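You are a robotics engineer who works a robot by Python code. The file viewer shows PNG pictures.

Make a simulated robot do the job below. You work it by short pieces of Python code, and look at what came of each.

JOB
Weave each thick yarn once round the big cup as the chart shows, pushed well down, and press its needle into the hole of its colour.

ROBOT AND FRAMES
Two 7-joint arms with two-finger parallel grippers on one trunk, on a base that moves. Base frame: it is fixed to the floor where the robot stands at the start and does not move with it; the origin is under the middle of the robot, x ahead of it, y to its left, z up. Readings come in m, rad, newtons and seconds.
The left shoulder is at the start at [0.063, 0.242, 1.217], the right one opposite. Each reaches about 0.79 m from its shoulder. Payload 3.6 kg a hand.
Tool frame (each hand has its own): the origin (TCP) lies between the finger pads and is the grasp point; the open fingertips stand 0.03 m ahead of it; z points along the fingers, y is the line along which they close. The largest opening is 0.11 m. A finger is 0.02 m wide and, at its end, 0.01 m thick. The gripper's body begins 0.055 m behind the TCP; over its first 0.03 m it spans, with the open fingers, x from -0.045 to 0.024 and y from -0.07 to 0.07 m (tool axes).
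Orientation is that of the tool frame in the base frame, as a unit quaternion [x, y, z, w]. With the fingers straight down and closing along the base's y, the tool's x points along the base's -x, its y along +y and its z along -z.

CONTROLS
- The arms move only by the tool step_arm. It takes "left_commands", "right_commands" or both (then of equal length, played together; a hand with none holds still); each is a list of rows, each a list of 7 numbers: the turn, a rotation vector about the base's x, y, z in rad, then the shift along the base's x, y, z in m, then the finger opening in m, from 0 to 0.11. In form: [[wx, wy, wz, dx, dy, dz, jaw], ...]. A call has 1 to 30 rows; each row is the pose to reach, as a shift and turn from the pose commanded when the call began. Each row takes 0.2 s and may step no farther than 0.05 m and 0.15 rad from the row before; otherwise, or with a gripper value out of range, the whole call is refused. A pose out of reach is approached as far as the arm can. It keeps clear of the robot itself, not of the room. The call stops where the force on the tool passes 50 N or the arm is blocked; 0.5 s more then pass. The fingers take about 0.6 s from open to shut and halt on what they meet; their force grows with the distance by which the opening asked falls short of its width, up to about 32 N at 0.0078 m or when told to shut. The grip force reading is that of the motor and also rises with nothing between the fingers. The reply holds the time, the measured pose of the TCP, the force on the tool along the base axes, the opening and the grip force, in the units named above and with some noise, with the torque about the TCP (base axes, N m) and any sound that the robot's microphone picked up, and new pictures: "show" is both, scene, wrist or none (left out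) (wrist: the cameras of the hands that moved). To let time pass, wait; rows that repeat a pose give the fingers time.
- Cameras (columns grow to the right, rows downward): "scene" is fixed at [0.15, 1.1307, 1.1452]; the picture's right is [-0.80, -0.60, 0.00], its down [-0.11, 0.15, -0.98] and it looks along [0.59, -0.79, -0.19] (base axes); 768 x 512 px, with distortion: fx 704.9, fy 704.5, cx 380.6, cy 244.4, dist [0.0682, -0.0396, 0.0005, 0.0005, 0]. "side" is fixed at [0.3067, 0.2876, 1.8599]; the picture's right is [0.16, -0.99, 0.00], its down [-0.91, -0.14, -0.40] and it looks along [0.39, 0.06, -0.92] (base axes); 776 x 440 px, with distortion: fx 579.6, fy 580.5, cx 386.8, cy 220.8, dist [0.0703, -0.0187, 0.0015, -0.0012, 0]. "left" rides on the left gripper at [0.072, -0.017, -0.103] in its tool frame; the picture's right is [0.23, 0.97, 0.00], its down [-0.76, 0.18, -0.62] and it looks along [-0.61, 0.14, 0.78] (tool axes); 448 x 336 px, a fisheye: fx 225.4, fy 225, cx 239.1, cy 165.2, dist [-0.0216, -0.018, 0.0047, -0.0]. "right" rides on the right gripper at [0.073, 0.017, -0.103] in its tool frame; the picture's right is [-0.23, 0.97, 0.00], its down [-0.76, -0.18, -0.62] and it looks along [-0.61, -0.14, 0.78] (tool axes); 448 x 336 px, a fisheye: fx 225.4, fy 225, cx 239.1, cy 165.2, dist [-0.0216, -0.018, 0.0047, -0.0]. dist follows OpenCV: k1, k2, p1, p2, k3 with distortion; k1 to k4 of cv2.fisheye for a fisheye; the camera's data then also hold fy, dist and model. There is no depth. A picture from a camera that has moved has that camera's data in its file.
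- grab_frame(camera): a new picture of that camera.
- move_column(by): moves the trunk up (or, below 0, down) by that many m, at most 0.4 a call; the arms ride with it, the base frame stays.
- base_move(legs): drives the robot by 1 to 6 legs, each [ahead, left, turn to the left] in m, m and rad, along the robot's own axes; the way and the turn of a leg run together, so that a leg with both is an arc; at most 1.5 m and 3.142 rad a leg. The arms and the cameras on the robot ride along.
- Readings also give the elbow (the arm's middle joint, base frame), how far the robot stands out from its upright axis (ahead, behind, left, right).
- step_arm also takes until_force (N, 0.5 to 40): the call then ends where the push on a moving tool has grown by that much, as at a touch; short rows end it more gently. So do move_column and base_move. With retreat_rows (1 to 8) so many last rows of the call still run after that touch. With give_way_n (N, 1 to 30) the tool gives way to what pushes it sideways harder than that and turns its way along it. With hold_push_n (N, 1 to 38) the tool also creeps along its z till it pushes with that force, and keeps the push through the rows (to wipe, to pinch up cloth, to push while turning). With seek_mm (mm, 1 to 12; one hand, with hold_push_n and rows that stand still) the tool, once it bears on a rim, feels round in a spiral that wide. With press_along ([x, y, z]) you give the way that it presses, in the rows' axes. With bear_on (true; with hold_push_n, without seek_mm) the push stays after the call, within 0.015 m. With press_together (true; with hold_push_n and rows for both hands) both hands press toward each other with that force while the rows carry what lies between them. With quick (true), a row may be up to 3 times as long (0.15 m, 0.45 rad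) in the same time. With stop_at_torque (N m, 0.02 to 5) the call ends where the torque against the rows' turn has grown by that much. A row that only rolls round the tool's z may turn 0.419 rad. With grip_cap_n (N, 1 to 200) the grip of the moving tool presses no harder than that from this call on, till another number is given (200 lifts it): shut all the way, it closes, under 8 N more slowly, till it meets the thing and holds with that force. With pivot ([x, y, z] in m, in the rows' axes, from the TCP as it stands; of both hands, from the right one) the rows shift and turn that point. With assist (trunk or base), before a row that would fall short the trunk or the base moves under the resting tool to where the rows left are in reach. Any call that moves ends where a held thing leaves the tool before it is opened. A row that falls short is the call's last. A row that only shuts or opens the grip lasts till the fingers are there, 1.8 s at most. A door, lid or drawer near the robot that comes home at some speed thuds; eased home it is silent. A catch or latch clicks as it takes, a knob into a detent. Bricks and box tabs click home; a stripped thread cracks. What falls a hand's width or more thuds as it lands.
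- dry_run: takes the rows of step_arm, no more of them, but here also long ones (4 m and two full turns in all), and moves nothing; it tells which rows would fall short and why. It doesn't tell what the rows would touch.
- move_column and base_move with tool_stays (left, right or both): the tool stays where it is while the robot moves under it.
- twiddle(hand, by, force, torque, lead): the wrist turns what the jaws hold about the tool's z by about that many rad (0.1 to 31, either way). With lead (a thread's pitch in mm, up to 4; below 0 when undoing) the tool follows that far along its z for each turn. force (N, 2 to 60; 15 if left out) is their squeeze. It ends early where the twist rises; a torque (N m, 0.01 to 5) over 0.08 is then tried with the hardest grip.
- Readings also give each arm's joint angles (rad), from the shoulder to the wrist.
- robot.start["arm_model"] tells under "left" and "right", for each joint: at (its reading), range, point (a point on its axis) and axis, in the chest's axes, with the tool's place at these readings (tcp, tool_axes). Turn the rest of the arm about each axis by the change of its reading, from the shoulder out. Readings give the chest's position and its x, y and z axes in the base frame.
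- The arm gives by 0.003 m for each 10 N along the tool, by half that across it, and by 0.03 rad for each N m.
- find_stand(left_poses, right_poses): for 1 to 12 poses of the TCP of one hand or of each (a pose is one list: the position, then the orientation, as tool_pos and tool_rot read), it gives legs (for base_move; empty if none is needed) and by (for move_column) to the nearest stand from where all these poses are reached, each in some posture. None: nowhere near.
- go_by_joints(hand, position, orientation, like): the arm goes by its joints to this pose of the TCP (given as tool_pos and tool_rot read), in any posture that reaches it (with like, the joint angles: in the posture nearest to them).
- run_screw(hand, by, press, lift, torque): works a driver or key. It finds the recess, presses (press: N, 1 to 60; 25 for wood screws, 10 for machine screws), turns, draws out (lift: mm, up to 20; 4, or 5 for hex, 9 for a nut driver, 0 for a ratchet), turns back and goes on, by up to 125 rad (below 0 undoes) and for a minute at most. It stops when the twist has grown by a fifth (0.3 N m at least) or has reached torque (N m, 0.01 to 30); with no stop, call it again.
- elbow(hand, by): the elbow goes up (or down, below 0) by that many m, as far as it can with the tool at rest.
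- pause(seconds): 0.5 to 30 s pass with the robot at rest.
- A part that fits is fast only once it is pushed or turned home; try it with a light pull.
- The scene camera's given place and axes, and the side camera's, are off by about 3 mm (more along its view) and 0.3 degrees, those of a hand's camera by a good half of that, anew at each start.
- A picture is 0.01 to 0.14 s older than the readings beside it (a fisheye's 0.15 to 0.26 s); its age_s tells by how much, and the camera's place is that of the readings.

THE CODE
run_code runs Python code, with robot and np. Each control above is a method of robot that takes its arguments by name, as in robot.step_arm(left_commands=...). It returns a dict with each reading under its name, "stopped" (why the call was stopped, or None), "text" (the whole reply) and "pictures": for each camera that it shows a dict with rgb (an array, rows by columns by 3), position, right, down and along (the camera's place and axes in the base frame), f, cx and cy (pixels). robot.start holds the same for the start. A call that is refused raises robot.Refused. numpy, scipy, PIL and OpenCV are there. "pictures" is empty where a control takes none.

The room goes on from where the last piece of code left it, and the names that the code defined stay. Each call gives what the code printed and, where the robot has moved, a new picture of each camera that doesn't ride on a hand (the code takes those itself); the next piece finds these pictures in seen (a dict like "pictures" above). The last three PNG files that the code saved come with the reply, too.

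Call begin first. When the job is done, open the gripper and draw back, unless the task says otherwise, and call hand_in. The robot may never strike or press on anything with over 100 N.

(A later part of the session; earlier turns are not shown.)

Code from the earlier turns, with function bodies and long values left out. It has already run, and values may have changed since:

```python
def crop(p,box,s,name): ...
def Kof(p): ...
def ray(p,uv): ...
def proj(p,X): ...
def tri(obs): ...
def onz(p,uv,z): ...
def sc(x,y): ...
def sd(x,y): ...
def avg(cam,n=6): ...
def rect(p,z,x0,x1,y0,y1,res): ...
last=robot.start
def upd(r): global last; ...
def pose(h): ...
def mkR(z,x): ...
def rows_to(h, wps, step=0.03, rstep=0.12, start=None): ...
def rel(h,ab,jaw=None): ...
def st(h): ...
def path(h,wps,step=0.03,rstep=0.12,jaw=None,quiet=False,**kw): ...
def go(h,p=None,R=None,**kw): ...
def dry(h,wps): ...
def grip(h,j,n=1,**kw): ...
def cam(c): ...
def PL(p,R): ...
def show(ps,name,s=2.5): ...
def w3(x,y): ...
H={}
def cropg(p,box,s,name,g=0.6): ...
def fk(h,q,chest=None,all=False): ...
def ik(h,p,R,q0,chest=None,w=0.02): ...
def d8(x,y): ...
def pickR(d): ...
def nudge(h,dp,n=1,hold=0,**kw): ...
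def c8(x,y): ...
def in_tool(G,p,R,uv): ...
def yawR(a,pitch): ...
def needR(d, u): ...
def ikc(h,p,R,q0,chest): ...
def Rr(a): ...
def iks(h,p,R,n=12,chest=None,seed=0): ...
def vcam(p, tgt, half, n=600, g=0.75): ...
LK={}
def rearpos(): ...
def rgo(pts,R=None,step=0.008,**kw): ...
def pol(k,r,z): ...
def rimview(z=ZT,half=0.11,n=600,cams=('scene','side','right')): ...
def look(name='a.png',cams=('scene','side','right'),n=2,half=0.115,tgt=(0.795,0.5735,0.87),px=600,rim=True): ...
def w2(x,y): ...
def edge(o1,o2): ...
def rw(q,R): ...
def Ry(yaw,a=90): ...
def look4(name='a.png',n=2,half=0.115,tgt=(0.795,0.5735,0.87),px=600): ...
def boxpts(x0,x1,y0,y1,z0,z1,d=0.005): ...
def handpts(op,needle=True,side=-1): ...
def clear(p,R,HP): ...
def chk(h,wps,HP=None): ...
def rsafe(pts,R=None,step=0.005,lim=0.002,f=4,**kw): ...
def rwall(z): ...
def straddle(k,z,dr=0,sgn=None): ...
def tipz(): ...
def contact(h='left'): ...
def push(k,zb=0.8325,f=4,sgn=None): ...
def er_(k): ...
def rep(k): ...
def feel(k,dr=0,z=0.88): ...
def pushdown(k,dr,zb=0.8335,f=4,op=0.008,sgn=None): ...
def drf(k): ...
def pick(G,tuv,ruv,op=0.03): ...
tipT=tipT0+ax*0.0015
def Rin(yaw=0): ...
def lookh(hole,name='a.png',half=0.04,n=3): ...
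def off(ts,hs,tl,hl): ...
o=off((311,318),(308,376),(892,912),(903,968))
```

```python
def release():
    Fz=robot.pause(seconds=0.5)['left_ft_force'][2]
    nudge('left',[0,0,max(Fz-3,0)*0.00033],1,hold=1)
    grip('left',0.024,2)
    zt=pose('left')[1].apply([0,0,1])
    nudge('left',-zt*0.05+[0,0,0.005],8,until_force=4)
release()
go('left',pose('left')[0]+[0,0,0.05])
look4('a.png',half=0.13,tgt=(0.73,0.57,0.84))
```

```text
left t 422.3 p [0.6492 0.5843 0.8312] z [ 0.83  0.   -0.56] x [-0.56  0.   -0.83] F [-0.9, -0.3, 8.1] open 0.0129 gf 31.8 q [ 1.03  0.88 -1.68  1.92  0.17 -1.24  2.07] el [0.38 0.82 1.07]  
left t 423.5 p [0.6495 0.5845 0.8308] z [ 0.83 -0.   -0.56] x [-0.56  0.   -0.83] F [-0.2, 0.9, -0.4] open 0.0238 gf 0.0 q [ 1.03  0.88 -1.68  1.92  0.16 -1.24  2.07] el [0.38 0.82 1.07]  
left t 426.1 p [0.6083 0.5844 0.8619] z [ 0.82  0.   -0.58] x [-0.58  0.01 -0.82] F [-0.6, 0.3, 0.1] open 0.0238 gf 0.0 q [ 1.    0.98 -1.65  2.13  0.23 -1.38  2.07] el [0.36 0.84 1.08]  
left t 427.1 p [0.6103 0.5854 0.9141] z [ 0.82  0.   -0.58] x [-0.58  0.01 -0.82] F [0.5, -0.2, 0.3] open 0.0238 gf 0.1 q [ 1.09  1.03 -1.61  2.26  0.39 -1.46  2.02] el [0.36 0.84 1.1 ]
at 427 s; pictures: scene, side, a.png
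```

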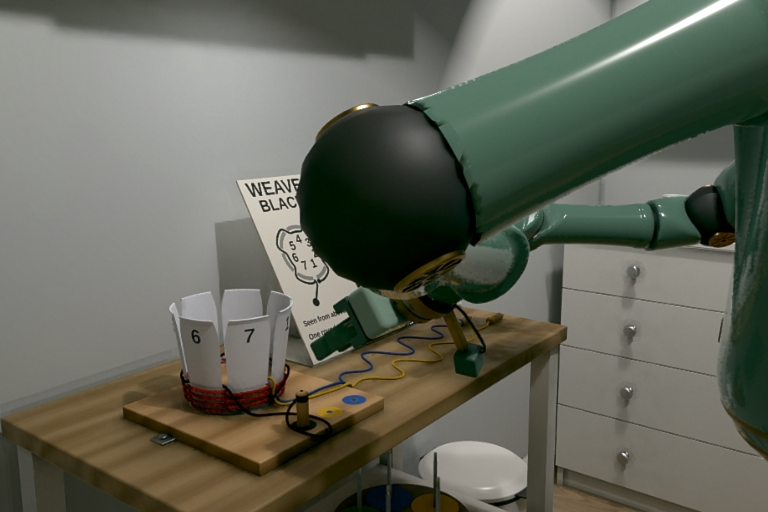

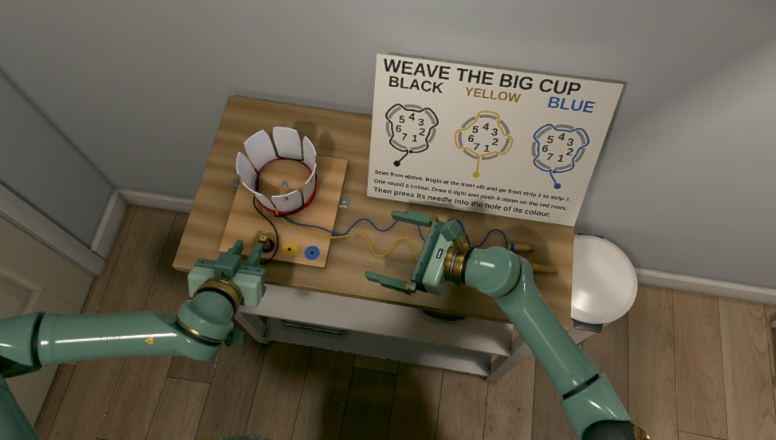

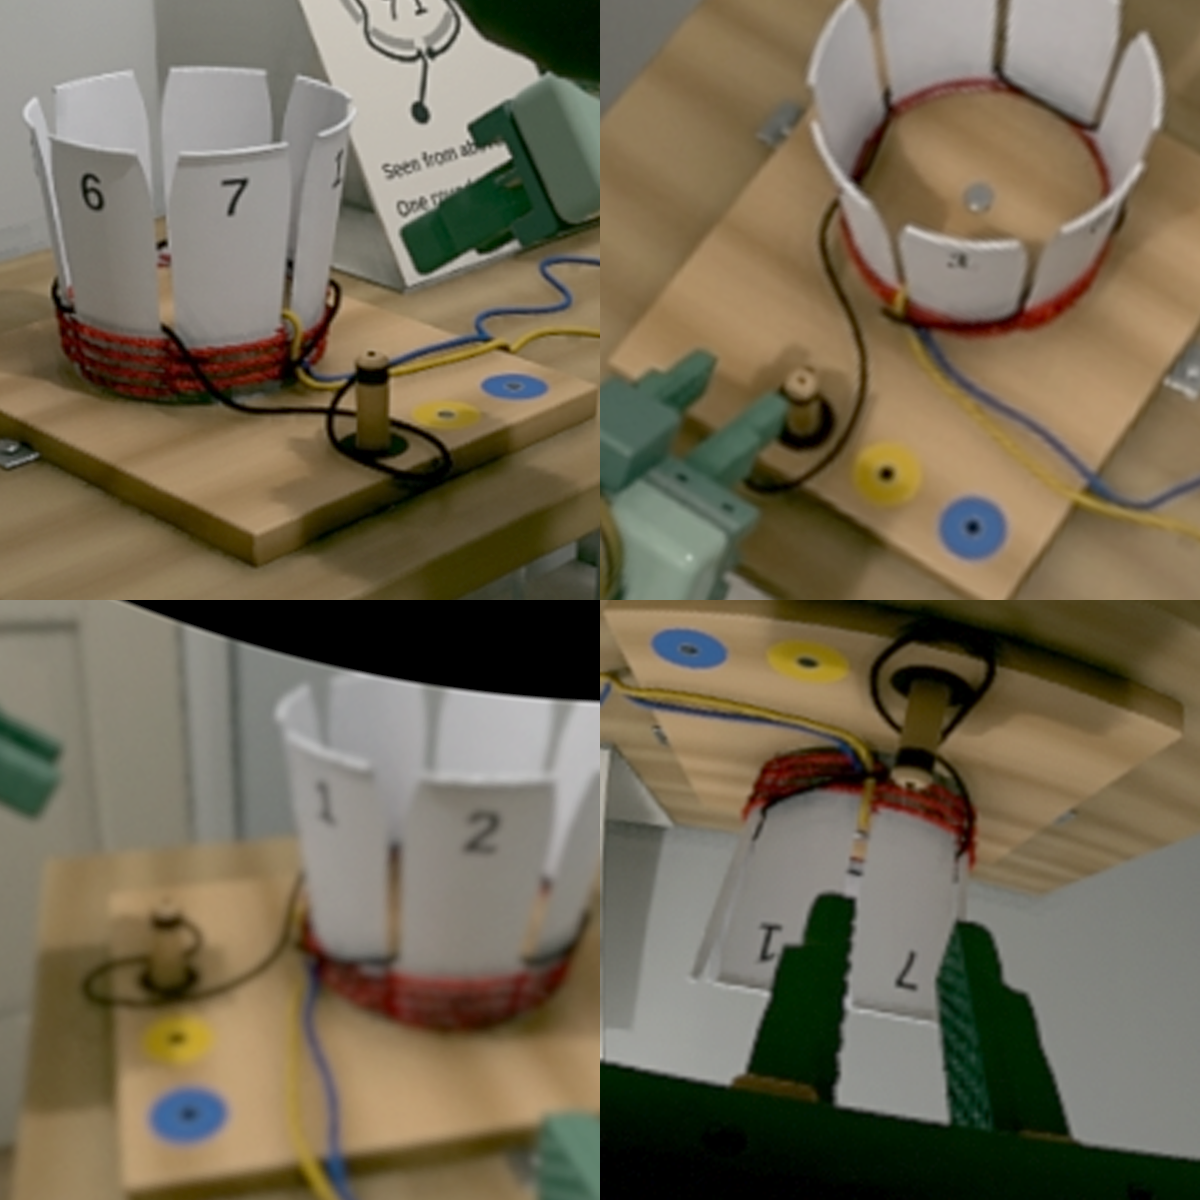

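```python
go('right',[0.52,0.02,1.12],mkR([0.5,0.8,-0.3],[0,0,1]))
path('left',[([0.62,0.56,1.0],mkR([0.4,-0.1,-.9],[-1,-0.3,0]))],jaw=0.04)
r=upd(robot.base_move(legs=[[0.05,-0.27,0]]));print(r['stopped'],r['robot x, y, heading']);st('left')
W=[([0.68,0.2,1.0],mkR([0,-0.2,-1],[-0.6,-1,0])),([0.714,0.07,0.87],Ry(-90))]
dry('left',W)
r=upd(robot.elbow(hand='left',by=0.08));st('left')
dry('left',W)
```

```text
right t 430.3 p [0.5188 0.0199 1.1215] z [ 0.5   0.81 -0.3 ] x [0.16 0.26 0.95] F [0.5, 0.2, 0.0] open 0.1099 gf 0.1 q [-0.55  1.13  0.83  2.18 -1.17  1.1  -1.24] el [ 0.15 -0.19  1.11]  
left t 431.9 p [0.6182 0.559  0.999 ] z [ 0.4  -0.1  -0.91] x [-0.87 -0.35 -0.35] F [-1.5, -0.6, 0.3] open 0.0398 gf 0.0 q [ 1.45  0.96 -1.41  2.15  1.57 -1.62  2.02] el [0.4  0.83 1.16]  
None [0.1857, 0.0734, -0.005]
left t 434.2 p [0.6665 0.2848 0.9989] z [ 0.41 -0.1  -0.91] x [-0.87 -0.35 -0.35] F [0.4, -1.0, -0.1] open 0.0398 gf 0.2 q [ 1.45  0.97 -1.41  2.15  1.57 -1.62  2.02] el [0.45 0.56 1.17]  
5 every row is in reach
left t 435.6 p [0.668  0.2861 0.9992] z [ 0.41 -0.1  -0.91] x [-0.87 -0.35 -0.35] F [-0.4, 0.6, 0.0] open 0.0398 gf 0.0 q [ 1.91  0.93 -1.96  2.14  1.52 -1.28  2.03] el [0.46 0.55 1.25]  
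5 every row is in reach
at 436 s; pictures: scene, side
```

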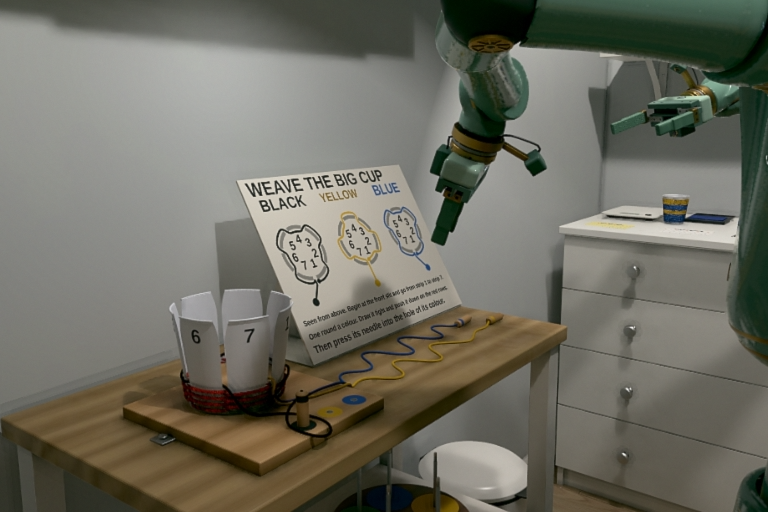

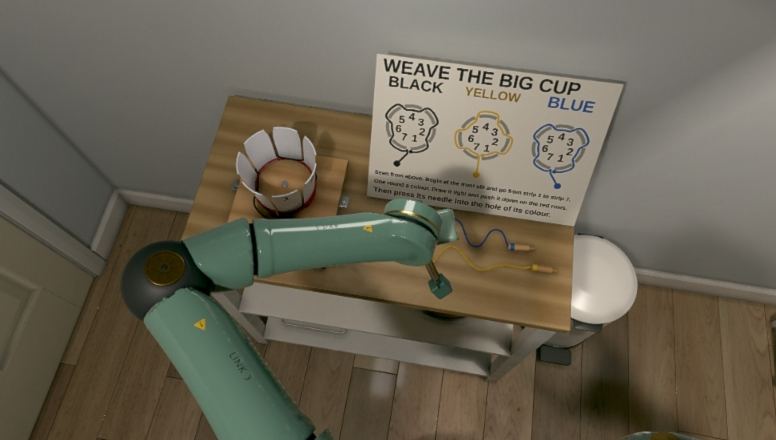

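```python
W=[([0.68,0.2,1.0],mkR([0,-0.2,-1],[-0.6,-1,0])),([0.713,0.07,0.90],Ry(-90)),([0.713,0.065,0.85],Ry(-90))]
chk('left',W,handpts(0.04,False))
path('left',W,step=0.02,rstep=0.1)
N1=avg('left',3);show([N1],'a.png',3)
```

```text
clearance cup,table,chart,wall,shelf [0.217  0.0397 0.0739 0.229  0.2025]
left t 440.1 p [0.7111 0.0632 0.8496] z [-0.01 -0.58 -0.82] x [-0.   -0.82  0.58] F [0.0, 0.6, 0.3] open 0.0398 gf 0.1 q [ 1.43  0.29 -1.83  1.24  2.14 -0.81  2.49] el [0.55 0.38 1.12]
at 440 s; pictures: scene, side, a.png
```

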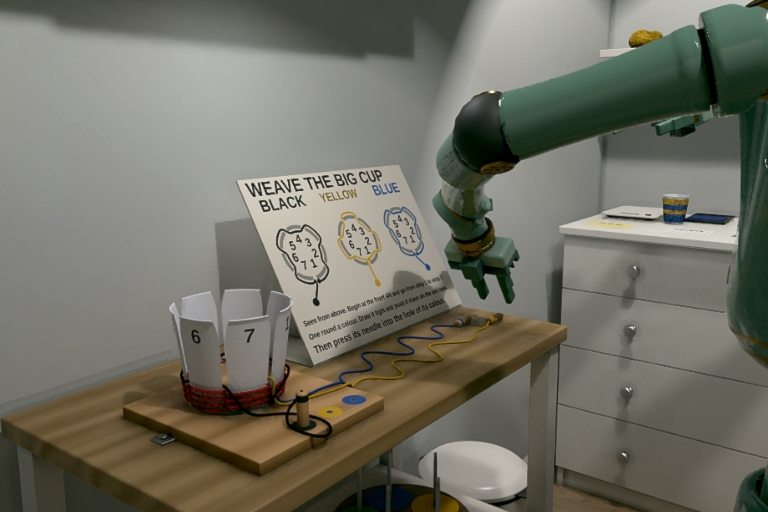

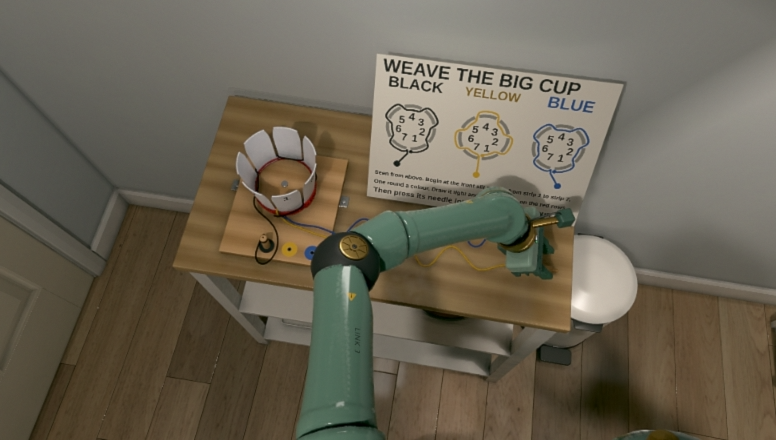

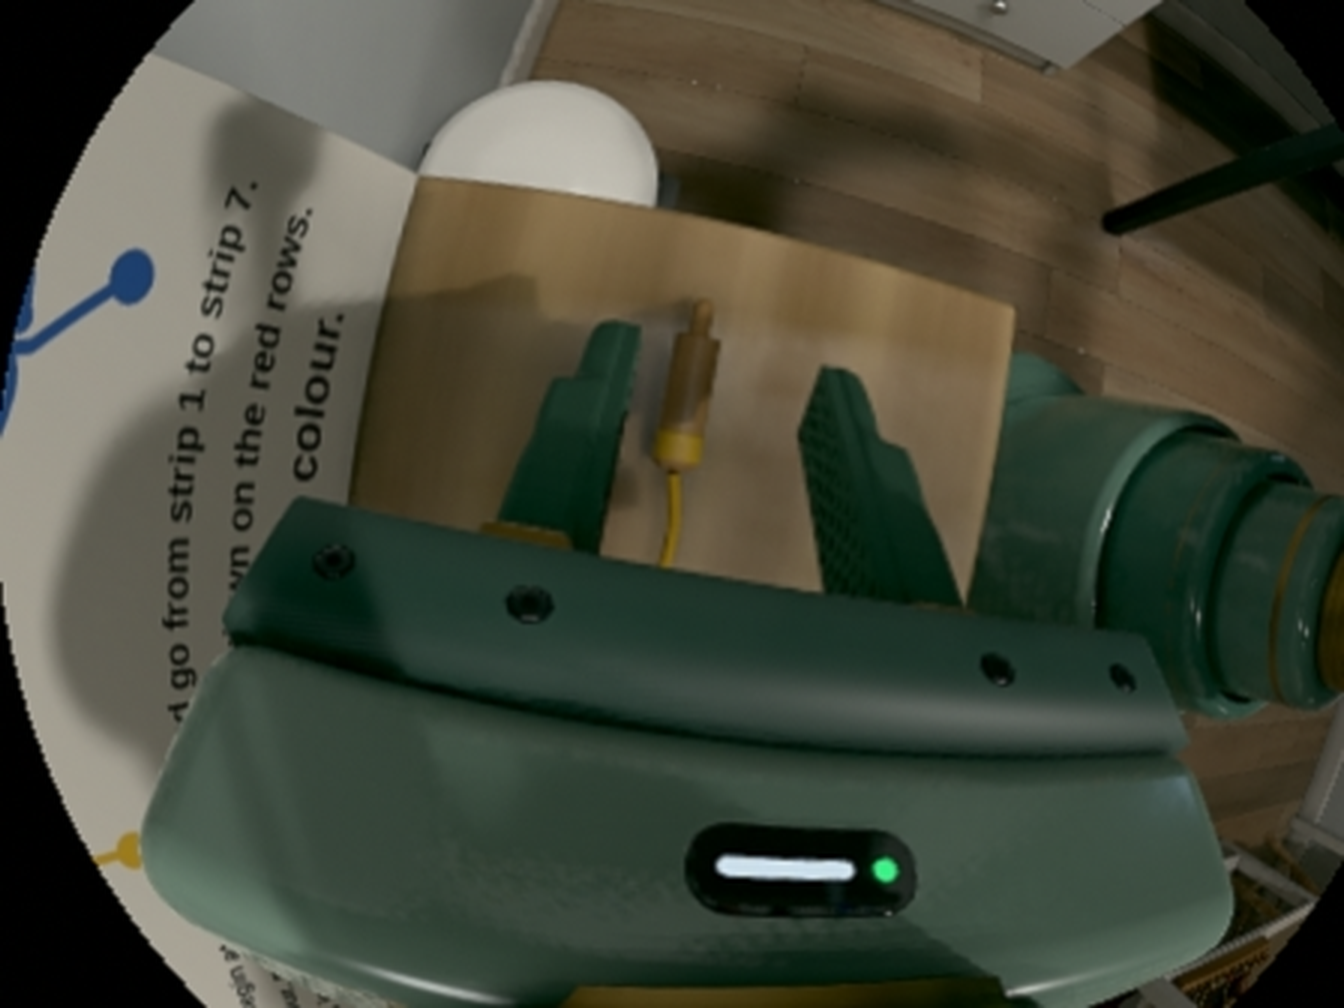

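```python
pick(N1,w3(704,297),w3(676,467))
G1=avg('left',3);cropg(G1,(180,70,310,200),8,'a.png',0.6)
```

```text
tip [0.7137 0.0166 0.7875] rear [0.7125 0.0656 0.7875] 0.049080200704480687
yaw -88.65025725000763
left t 443.9 p [0.7131 0.0661 0.8091] z [ 0.02 -0.57 -0.82] x [ 0.02 -0.82  0.57] F [-0.6, 0.3, 1.5] open 0.0297 gf 0.6 q [ 1.35  0.26 -1.83  1.14  2.11 -0.77  2.43] el [0.54 0.37 1.1 ] STOP stopped in row 9 (left hand): the force on the tool changed by as much as was asked; the commanded pose now lies on the row's line, as far along as the tool got
left t 444.7 p [0.7127 0.0659 0.8092] z [ 0.02 -0.57 -0.82] x [ 0.02 -0.82  0.57] F [0.6, 1.4, 1.9] open 0.0295 gf 0.2 q [ 1.35  0.26 -1.83  1.15  2.1  -0.77  2.44] el [0.54 0.37 1.1 ]  
left t 445.7 p [0.7135 0.0654 0.8103] z [ 0.01 -0.57 -0.82] x [ 0.01 -0.82  0.57] F [0.0, -0.3, -0.1] open 0.0126 gf 31.6 q [ 1.35  0.26 -1.82  1.14  2.11 -0.78  2.42] el [0.54 0.37 1.1 ]  
left t 446.8 p [0.7133 0.0647 0.8282] z [ 0.01 -0.57 -0.82] x [ 0.01 -0.82  0.57] F [-0.1, -1.2, 0.0] open 0.0126 gf 32.3 q [ 1.39  0.28 -1.83  1.19  2.11 -0.79  2.47] el [0.54 0.38 1.11]
at 447 s; pictures: scene, side, a.png
```

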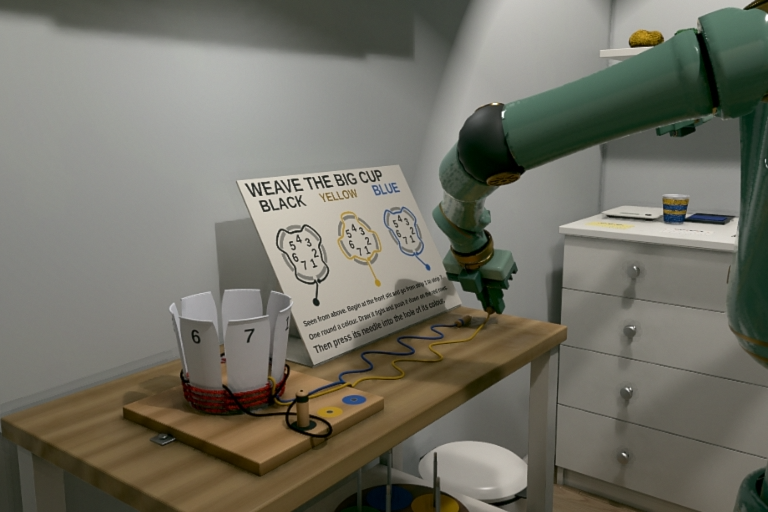

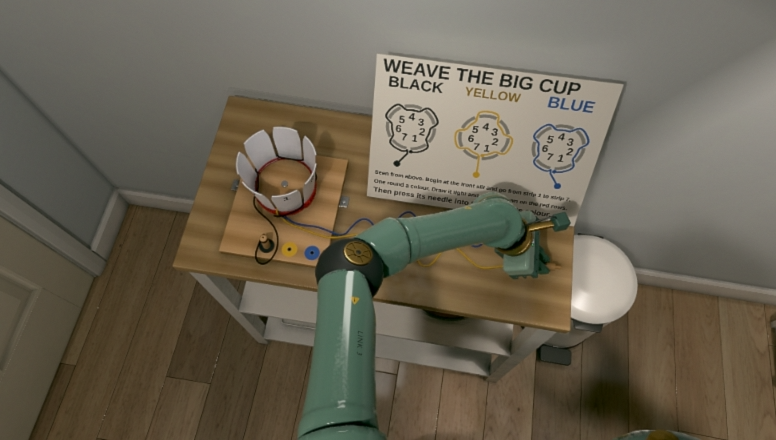

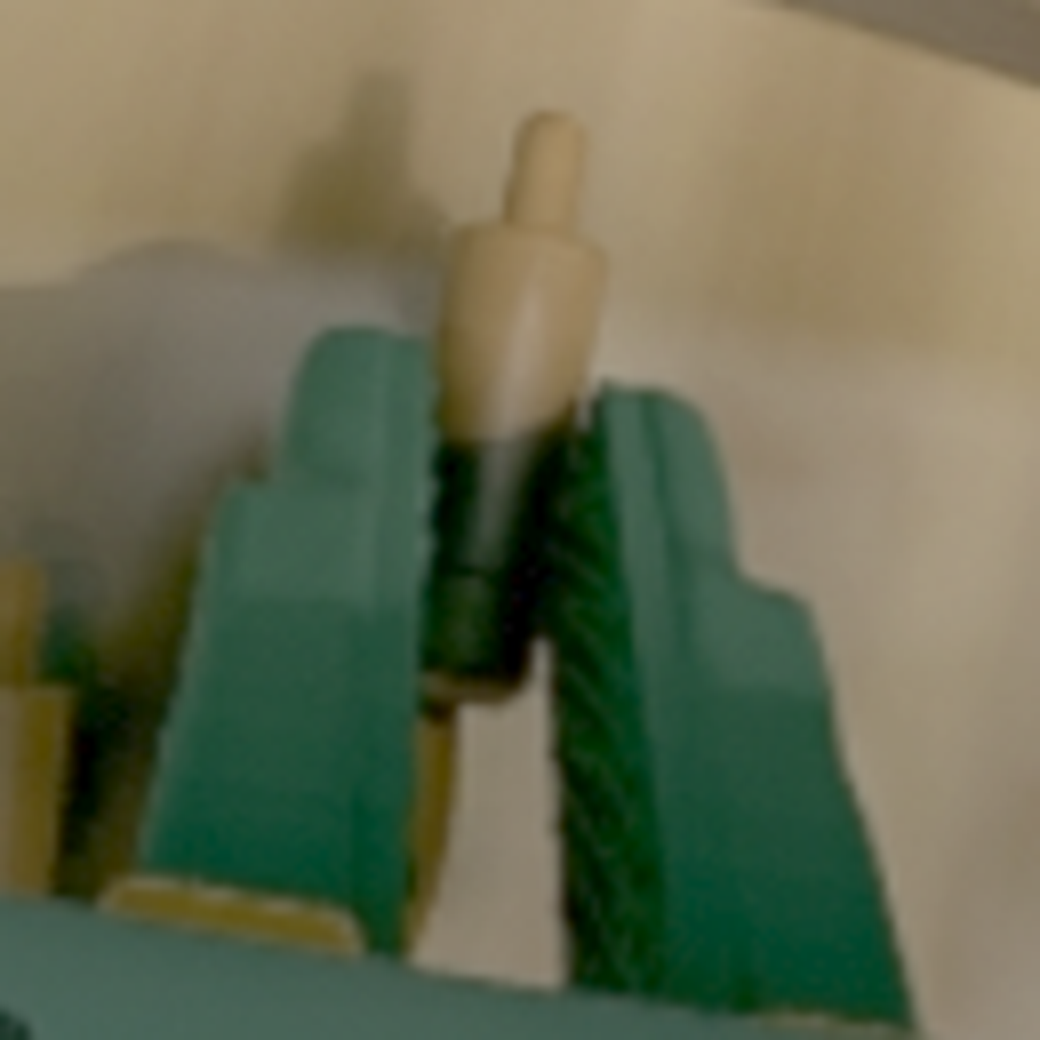

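```python
HPn=handpts(0.013)
RW=Ry(-105,90)
rsafe([(np.array([0.68,0.09,0.87]),Ry(-95)),[0.64,0.16,0.90],[0.635,0.28,0.93]],step=0.01,f=5)
r=upd(robot.base_move(legs=[[0.0,0.17,0]],until_force=8));print(r['stopped'],r['robot x, y, heading']);st('left')
x,y,_=last['robot x, y, heading']
r=upd(robot.base_move(legs=[[0.24-x,0.39-y,0]],tool_stays='left'));print(r['stopped'],r['robot x, y, heading'],r['chest position']);st('left');print(rearpos())
```

```text
clearance cup,table,chart,wall,shelf [0.1871 0.0219 0.0675 0.231  0.2743]
left t 458.6 p [0.6327 0.2781 0.9531] z [-0.15 -0.55 -0.82] x [-0.21 -0.79  0.57] F [-0.3, 0.3, -0.4] open 0.0126 gf 31.6 q [ 1.62  0.99 -1.78  1.78  2.4  -1.23  2.23] el [0.45 0.57 1.19]  
rear [0.6331 0.2799 0.9298]
None [0.1911, 0.2559, -0.003]
left t 462.7 p [0.6349 0.4489 0.9531] z [-0.15 -0.55 -0.82] x [-0.21 -0.79  0.57] F [-0.7, 0.4, -0.5] open 0.0126 gf 32.2 q [ 1.62  0.99 -1.78  1.78  2.4  -1.23  2.23] el [0.45 0.73 1.19]  
None [0.2389, 0.3861, -0.005] [0.284, 0.3833, 1.2091]
left t 466.6 p [0.6355 0.4493 0.9534] z [-0.15 -0.55 -0.82] x [-0.21 -0.79  0.57] F [0.4, 0.0, -0.1] open 0.0126 gf 32.2 q [ 1.64  0.74 -1.83  1.98  2.08 -0.96  2.64] el [0.56 0.81 1.19]  
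[0.6359 0.4511 0.9301]
at 467 s; pictures: scene, side
```

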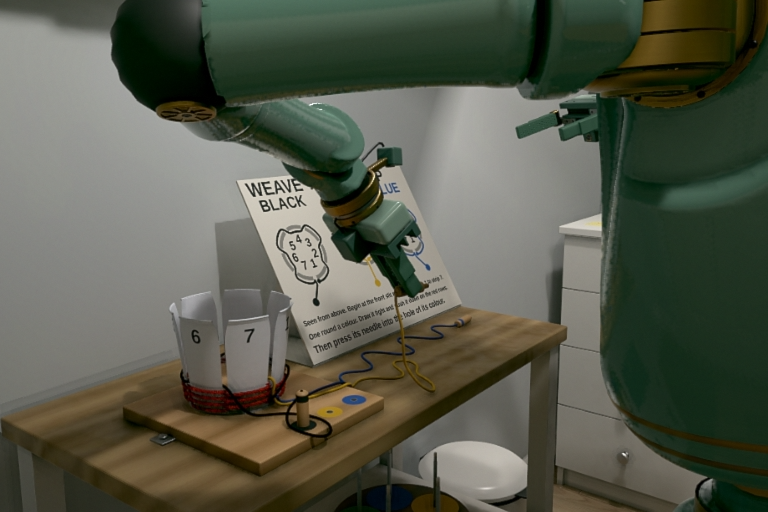

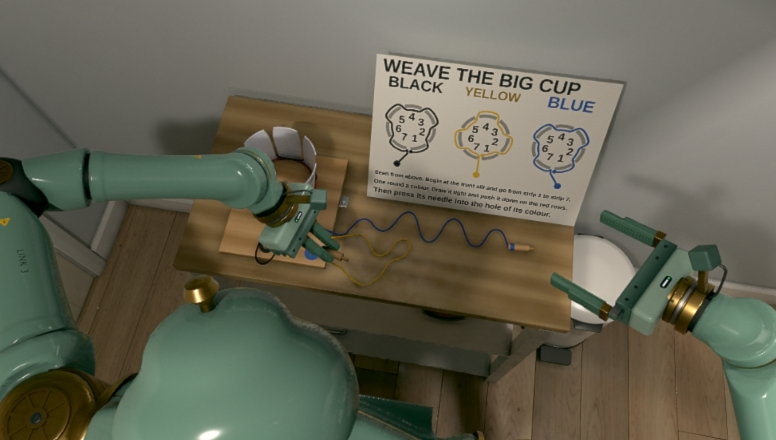

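```python
go('right',[0.69,0.30,0.99],mkR([0.42,0.85,-0.25],[0,0,1]))
RW=Ry(-92,90)
ok=rsafe([(np.array([0.675,0.53,0.928]),Ry(-100)),[0.70,0.60,0.926],[0.708,0.58,0.925],pol(-0.03,0.074,0.925),pol(-0.03,0.04,0.925)],f=5)
look4()
```

```text
right t 469.6 p [0.6924 0.3011 0.9885] z [ 0.43  0.87 -0.25] x [0.11 0.23 0.97] F [-0.1, -0.9, 1.1] open 0.1099 gf 0.1 q [ 0.59  0.85 -0.82  2.1  -1.91  0.51 -0.59] el [ 0.42 -0.08  1.02]  
clearance cup,table,chart,wall,shelf [0.005  0.123  0.1636 0.1796 0.2741]
left t 480.5 p [0.7589 0.5722 0.949 ] z [-0.02 -0.57 -0.82] x [-0.03 -0.82  0.57] F [-0.4, -0.7, -1.2] open 0.0126 gf 32.0 q [ 1.58  0.85 -1.72  1.54  2.38 -1.17  2.33] el [0.53 0.84 1.18]  
rear [0.759  0.574  0.9257]
at 481 s; pictures: scene, side, a.png
```

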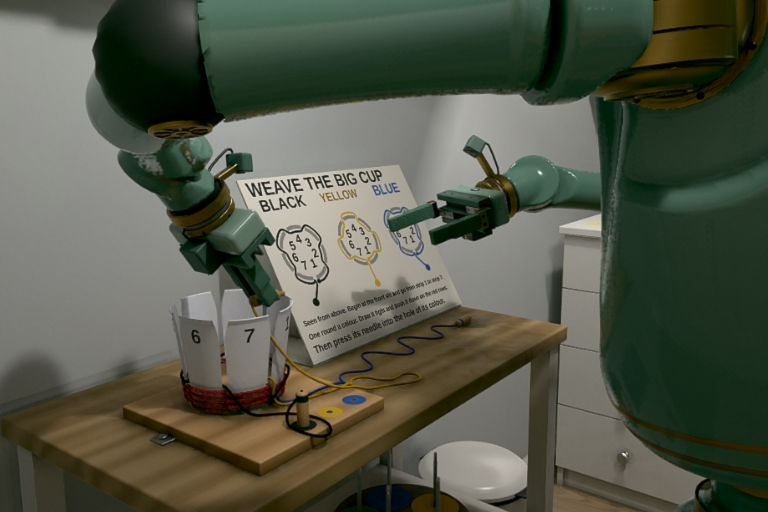

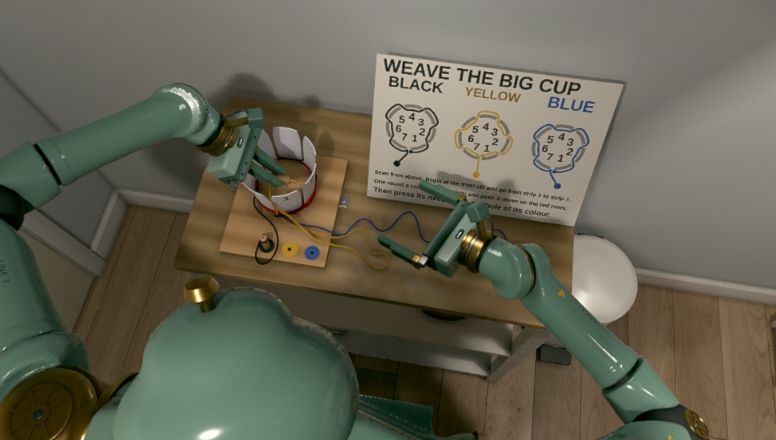

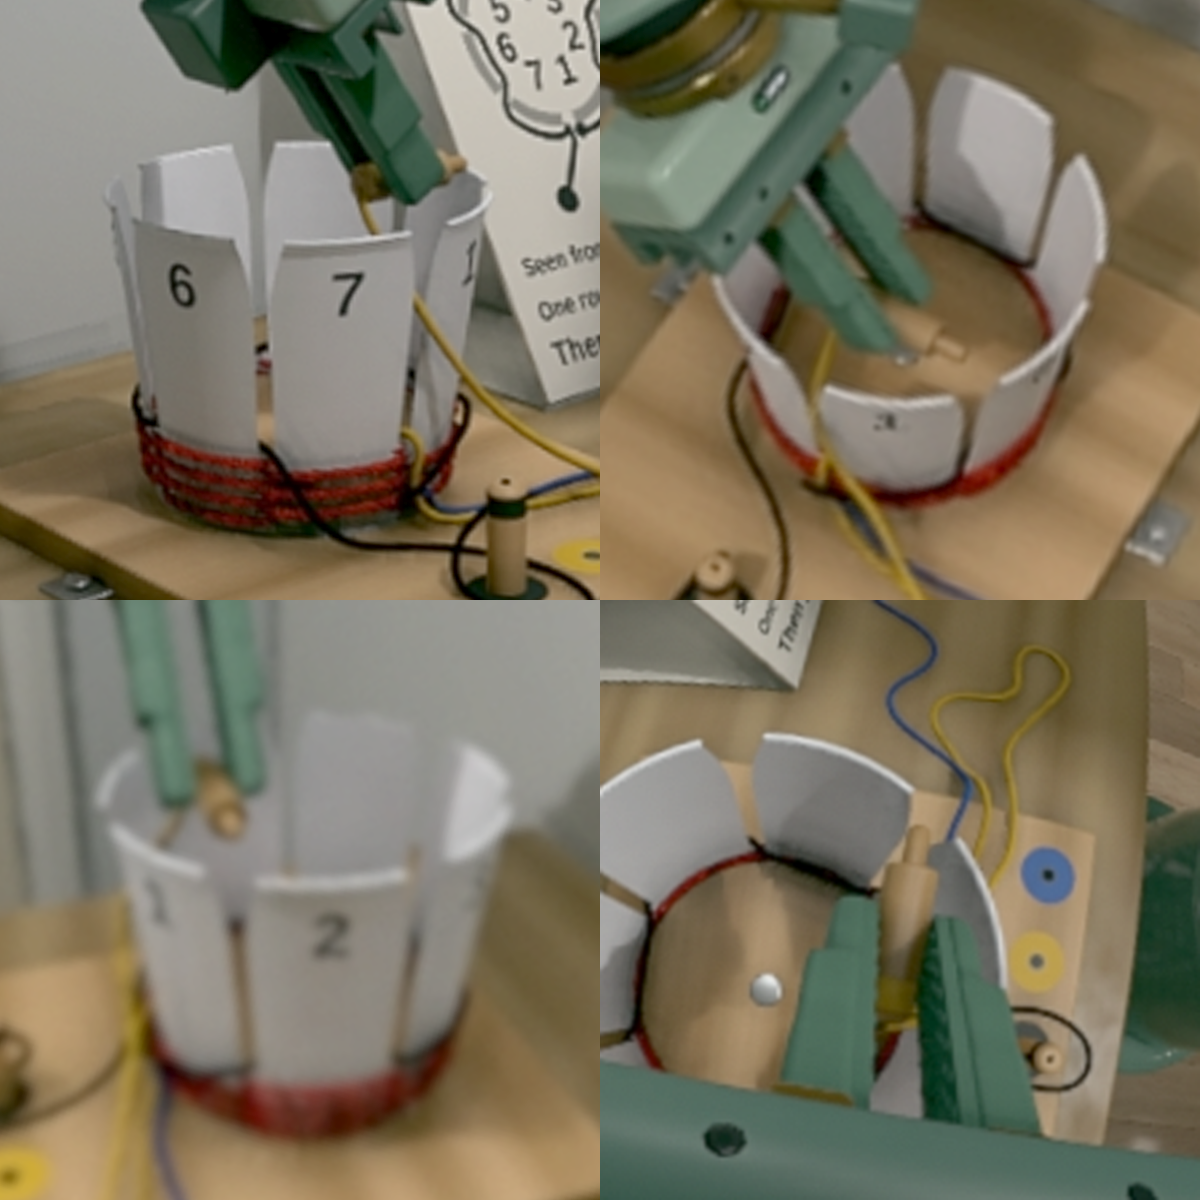

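```python
RW=Ry(-90,90)
ok=rsafe([[0.79,0.578,0.91],[0.828,0.578,0.888],[0.81,0.572,0.90],pol(1.12,0.035,0.925),pol(1.05,0.074,0.925),pol(1.1,0.095,0.925)],f=5)
look4('a.png')
```

```text
clearance cup,table,chart,wall,shelf [0.0016 0.086  0.1212 0.114  0.2793]
NOT MOVED
at 481 s; pictures: a.png
```

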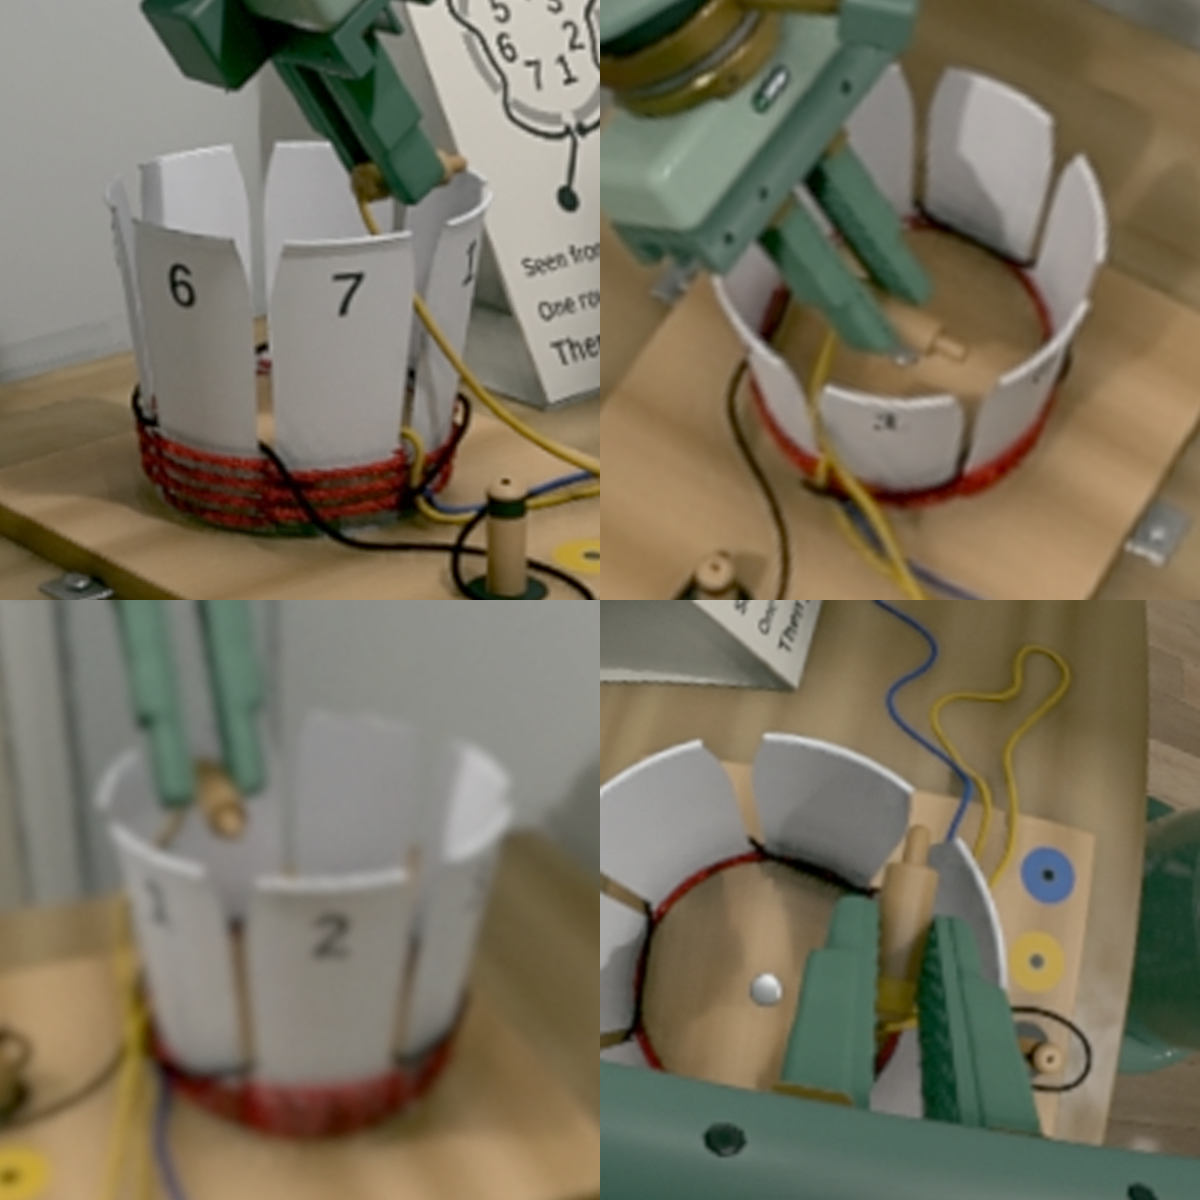

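```python
ok=rsafe([[0.78,0.58,0.925],[0.80,0.585,0.905],[0.828,0.585,0.892],[0.805,0.578,0.905],[0.795,0.568,0.925],pol(1.12,0.035,0.925),pol(1.05,0.074,0.925),pol(1.1,0.095,0.925)],f=5,lim=0.003)
look4('a.png')
```

```text
clearance cup,table,chart,wall,shelf [0.005  0.09   0.1283 0.114  0.2786]
left t 491.0 p [0.7468 0.4917 0.9472] z [ 0.   -0.57 -0.82] x [ 0.   -0.82  0.57] F [0.2, 0.8, -0.1] open 0.0126 gf 31.8 q [ 1.63  0.71 -1.81  1.63  2.23 -0.98  2.53] el [0.56 0.81 1.18]  
rear [0.7468 0.4936 0.9239]
at 491 s; pictures: scene, side, a.png
```

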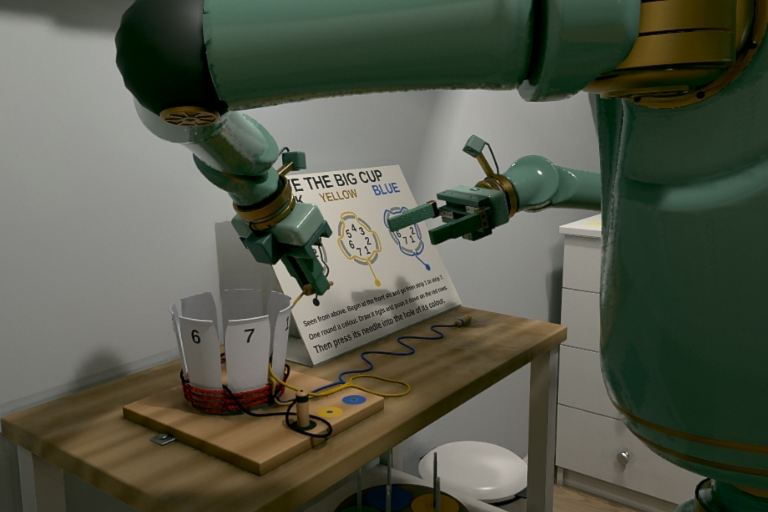

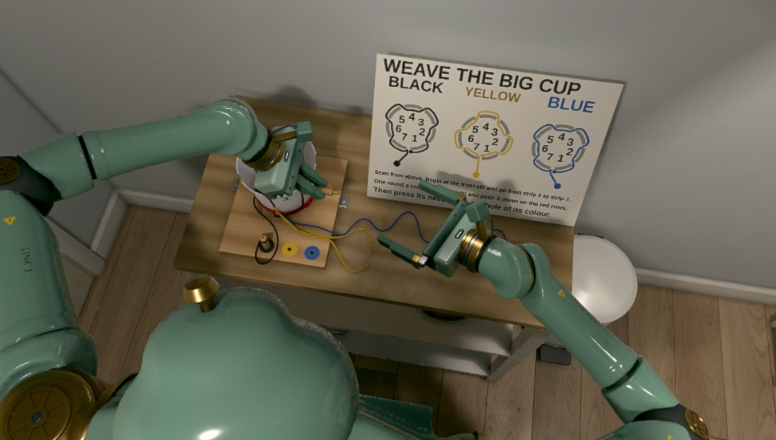

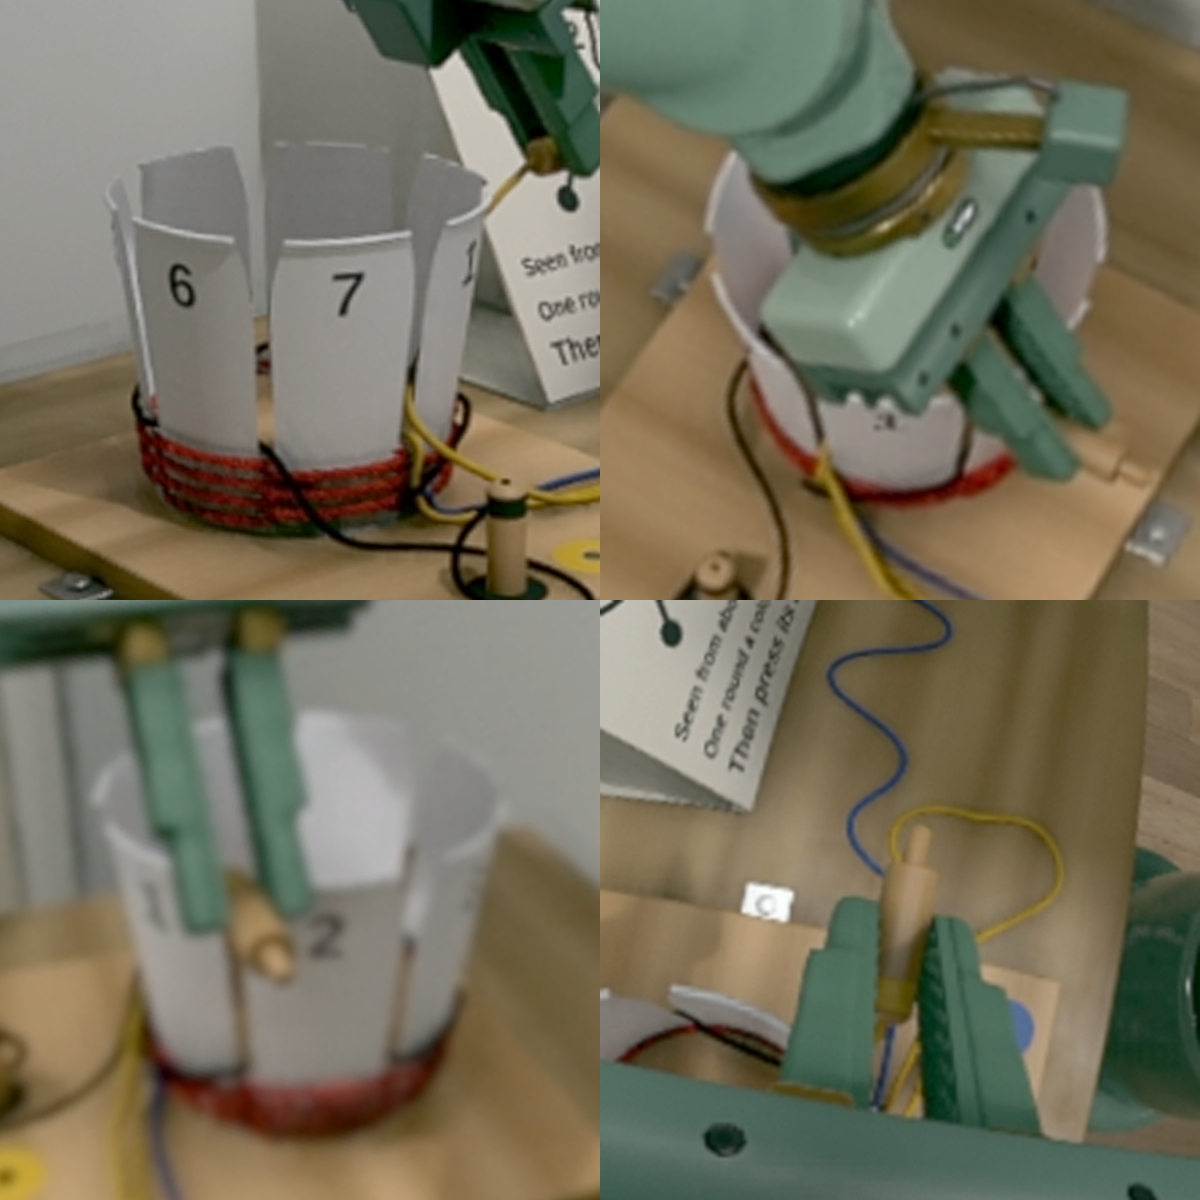

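```python
RW=Ry(-85,90)
ok=rsafe([(pol(1.2,0.102,0.90),Ry(-90)),pol(1.55,0.105,0.885),pol(2.0,0.112,0.884),pol(2.4,0.115,0.884)],f=5,lim=0.003)
look4('a.png')
ok=ok and rsafe([pol(2.15,0.105,0.905),pol(2.06,0.095,0.925),pol(2.03,0.074,0.925),pol(2.03,0.035,0.925)],f=5,lim=0.003)
look4('b.png')
```

```text
clearance cup,table,chart,wall,shelf [0.0087 0.082  0.0148 0.0803 0.2842]
left t 498.2 p [0.8635 0.4747 0.908 ] z [ 0.05 -0.57 -0.82] x [ 0.07 -0.82  0.57] F [0.0, 0.3, -0.7] open 0.0126 gf 31.8 q [ 1.48  0.35 -1.66  0.87  2.41 -1.18  2.29] el [0.6  0.7  1.14]  
rear [0.8633 0.4765 0.8847]
clearance cup,table,chart,wall,shelf [0.005  0.0856 0.0161 0.0836 0.2793]
left t 503.7 p [0.808  0.5389 0.9476] z [ 0.05 -0.57 -0.82] x [ 0.07 -0.82  0.57] F [0.4, 0.4, -0.3] open 0.0126 gf 32.0 q [ 1.58  0.69 -1.72  1.36  2.36 -1.11  2.41] el [0.56 0.8  1.17]  
rear [0.8079 0.5407 0.9243]
at 504 s; pictures: scene, side, a.png, b.png
```

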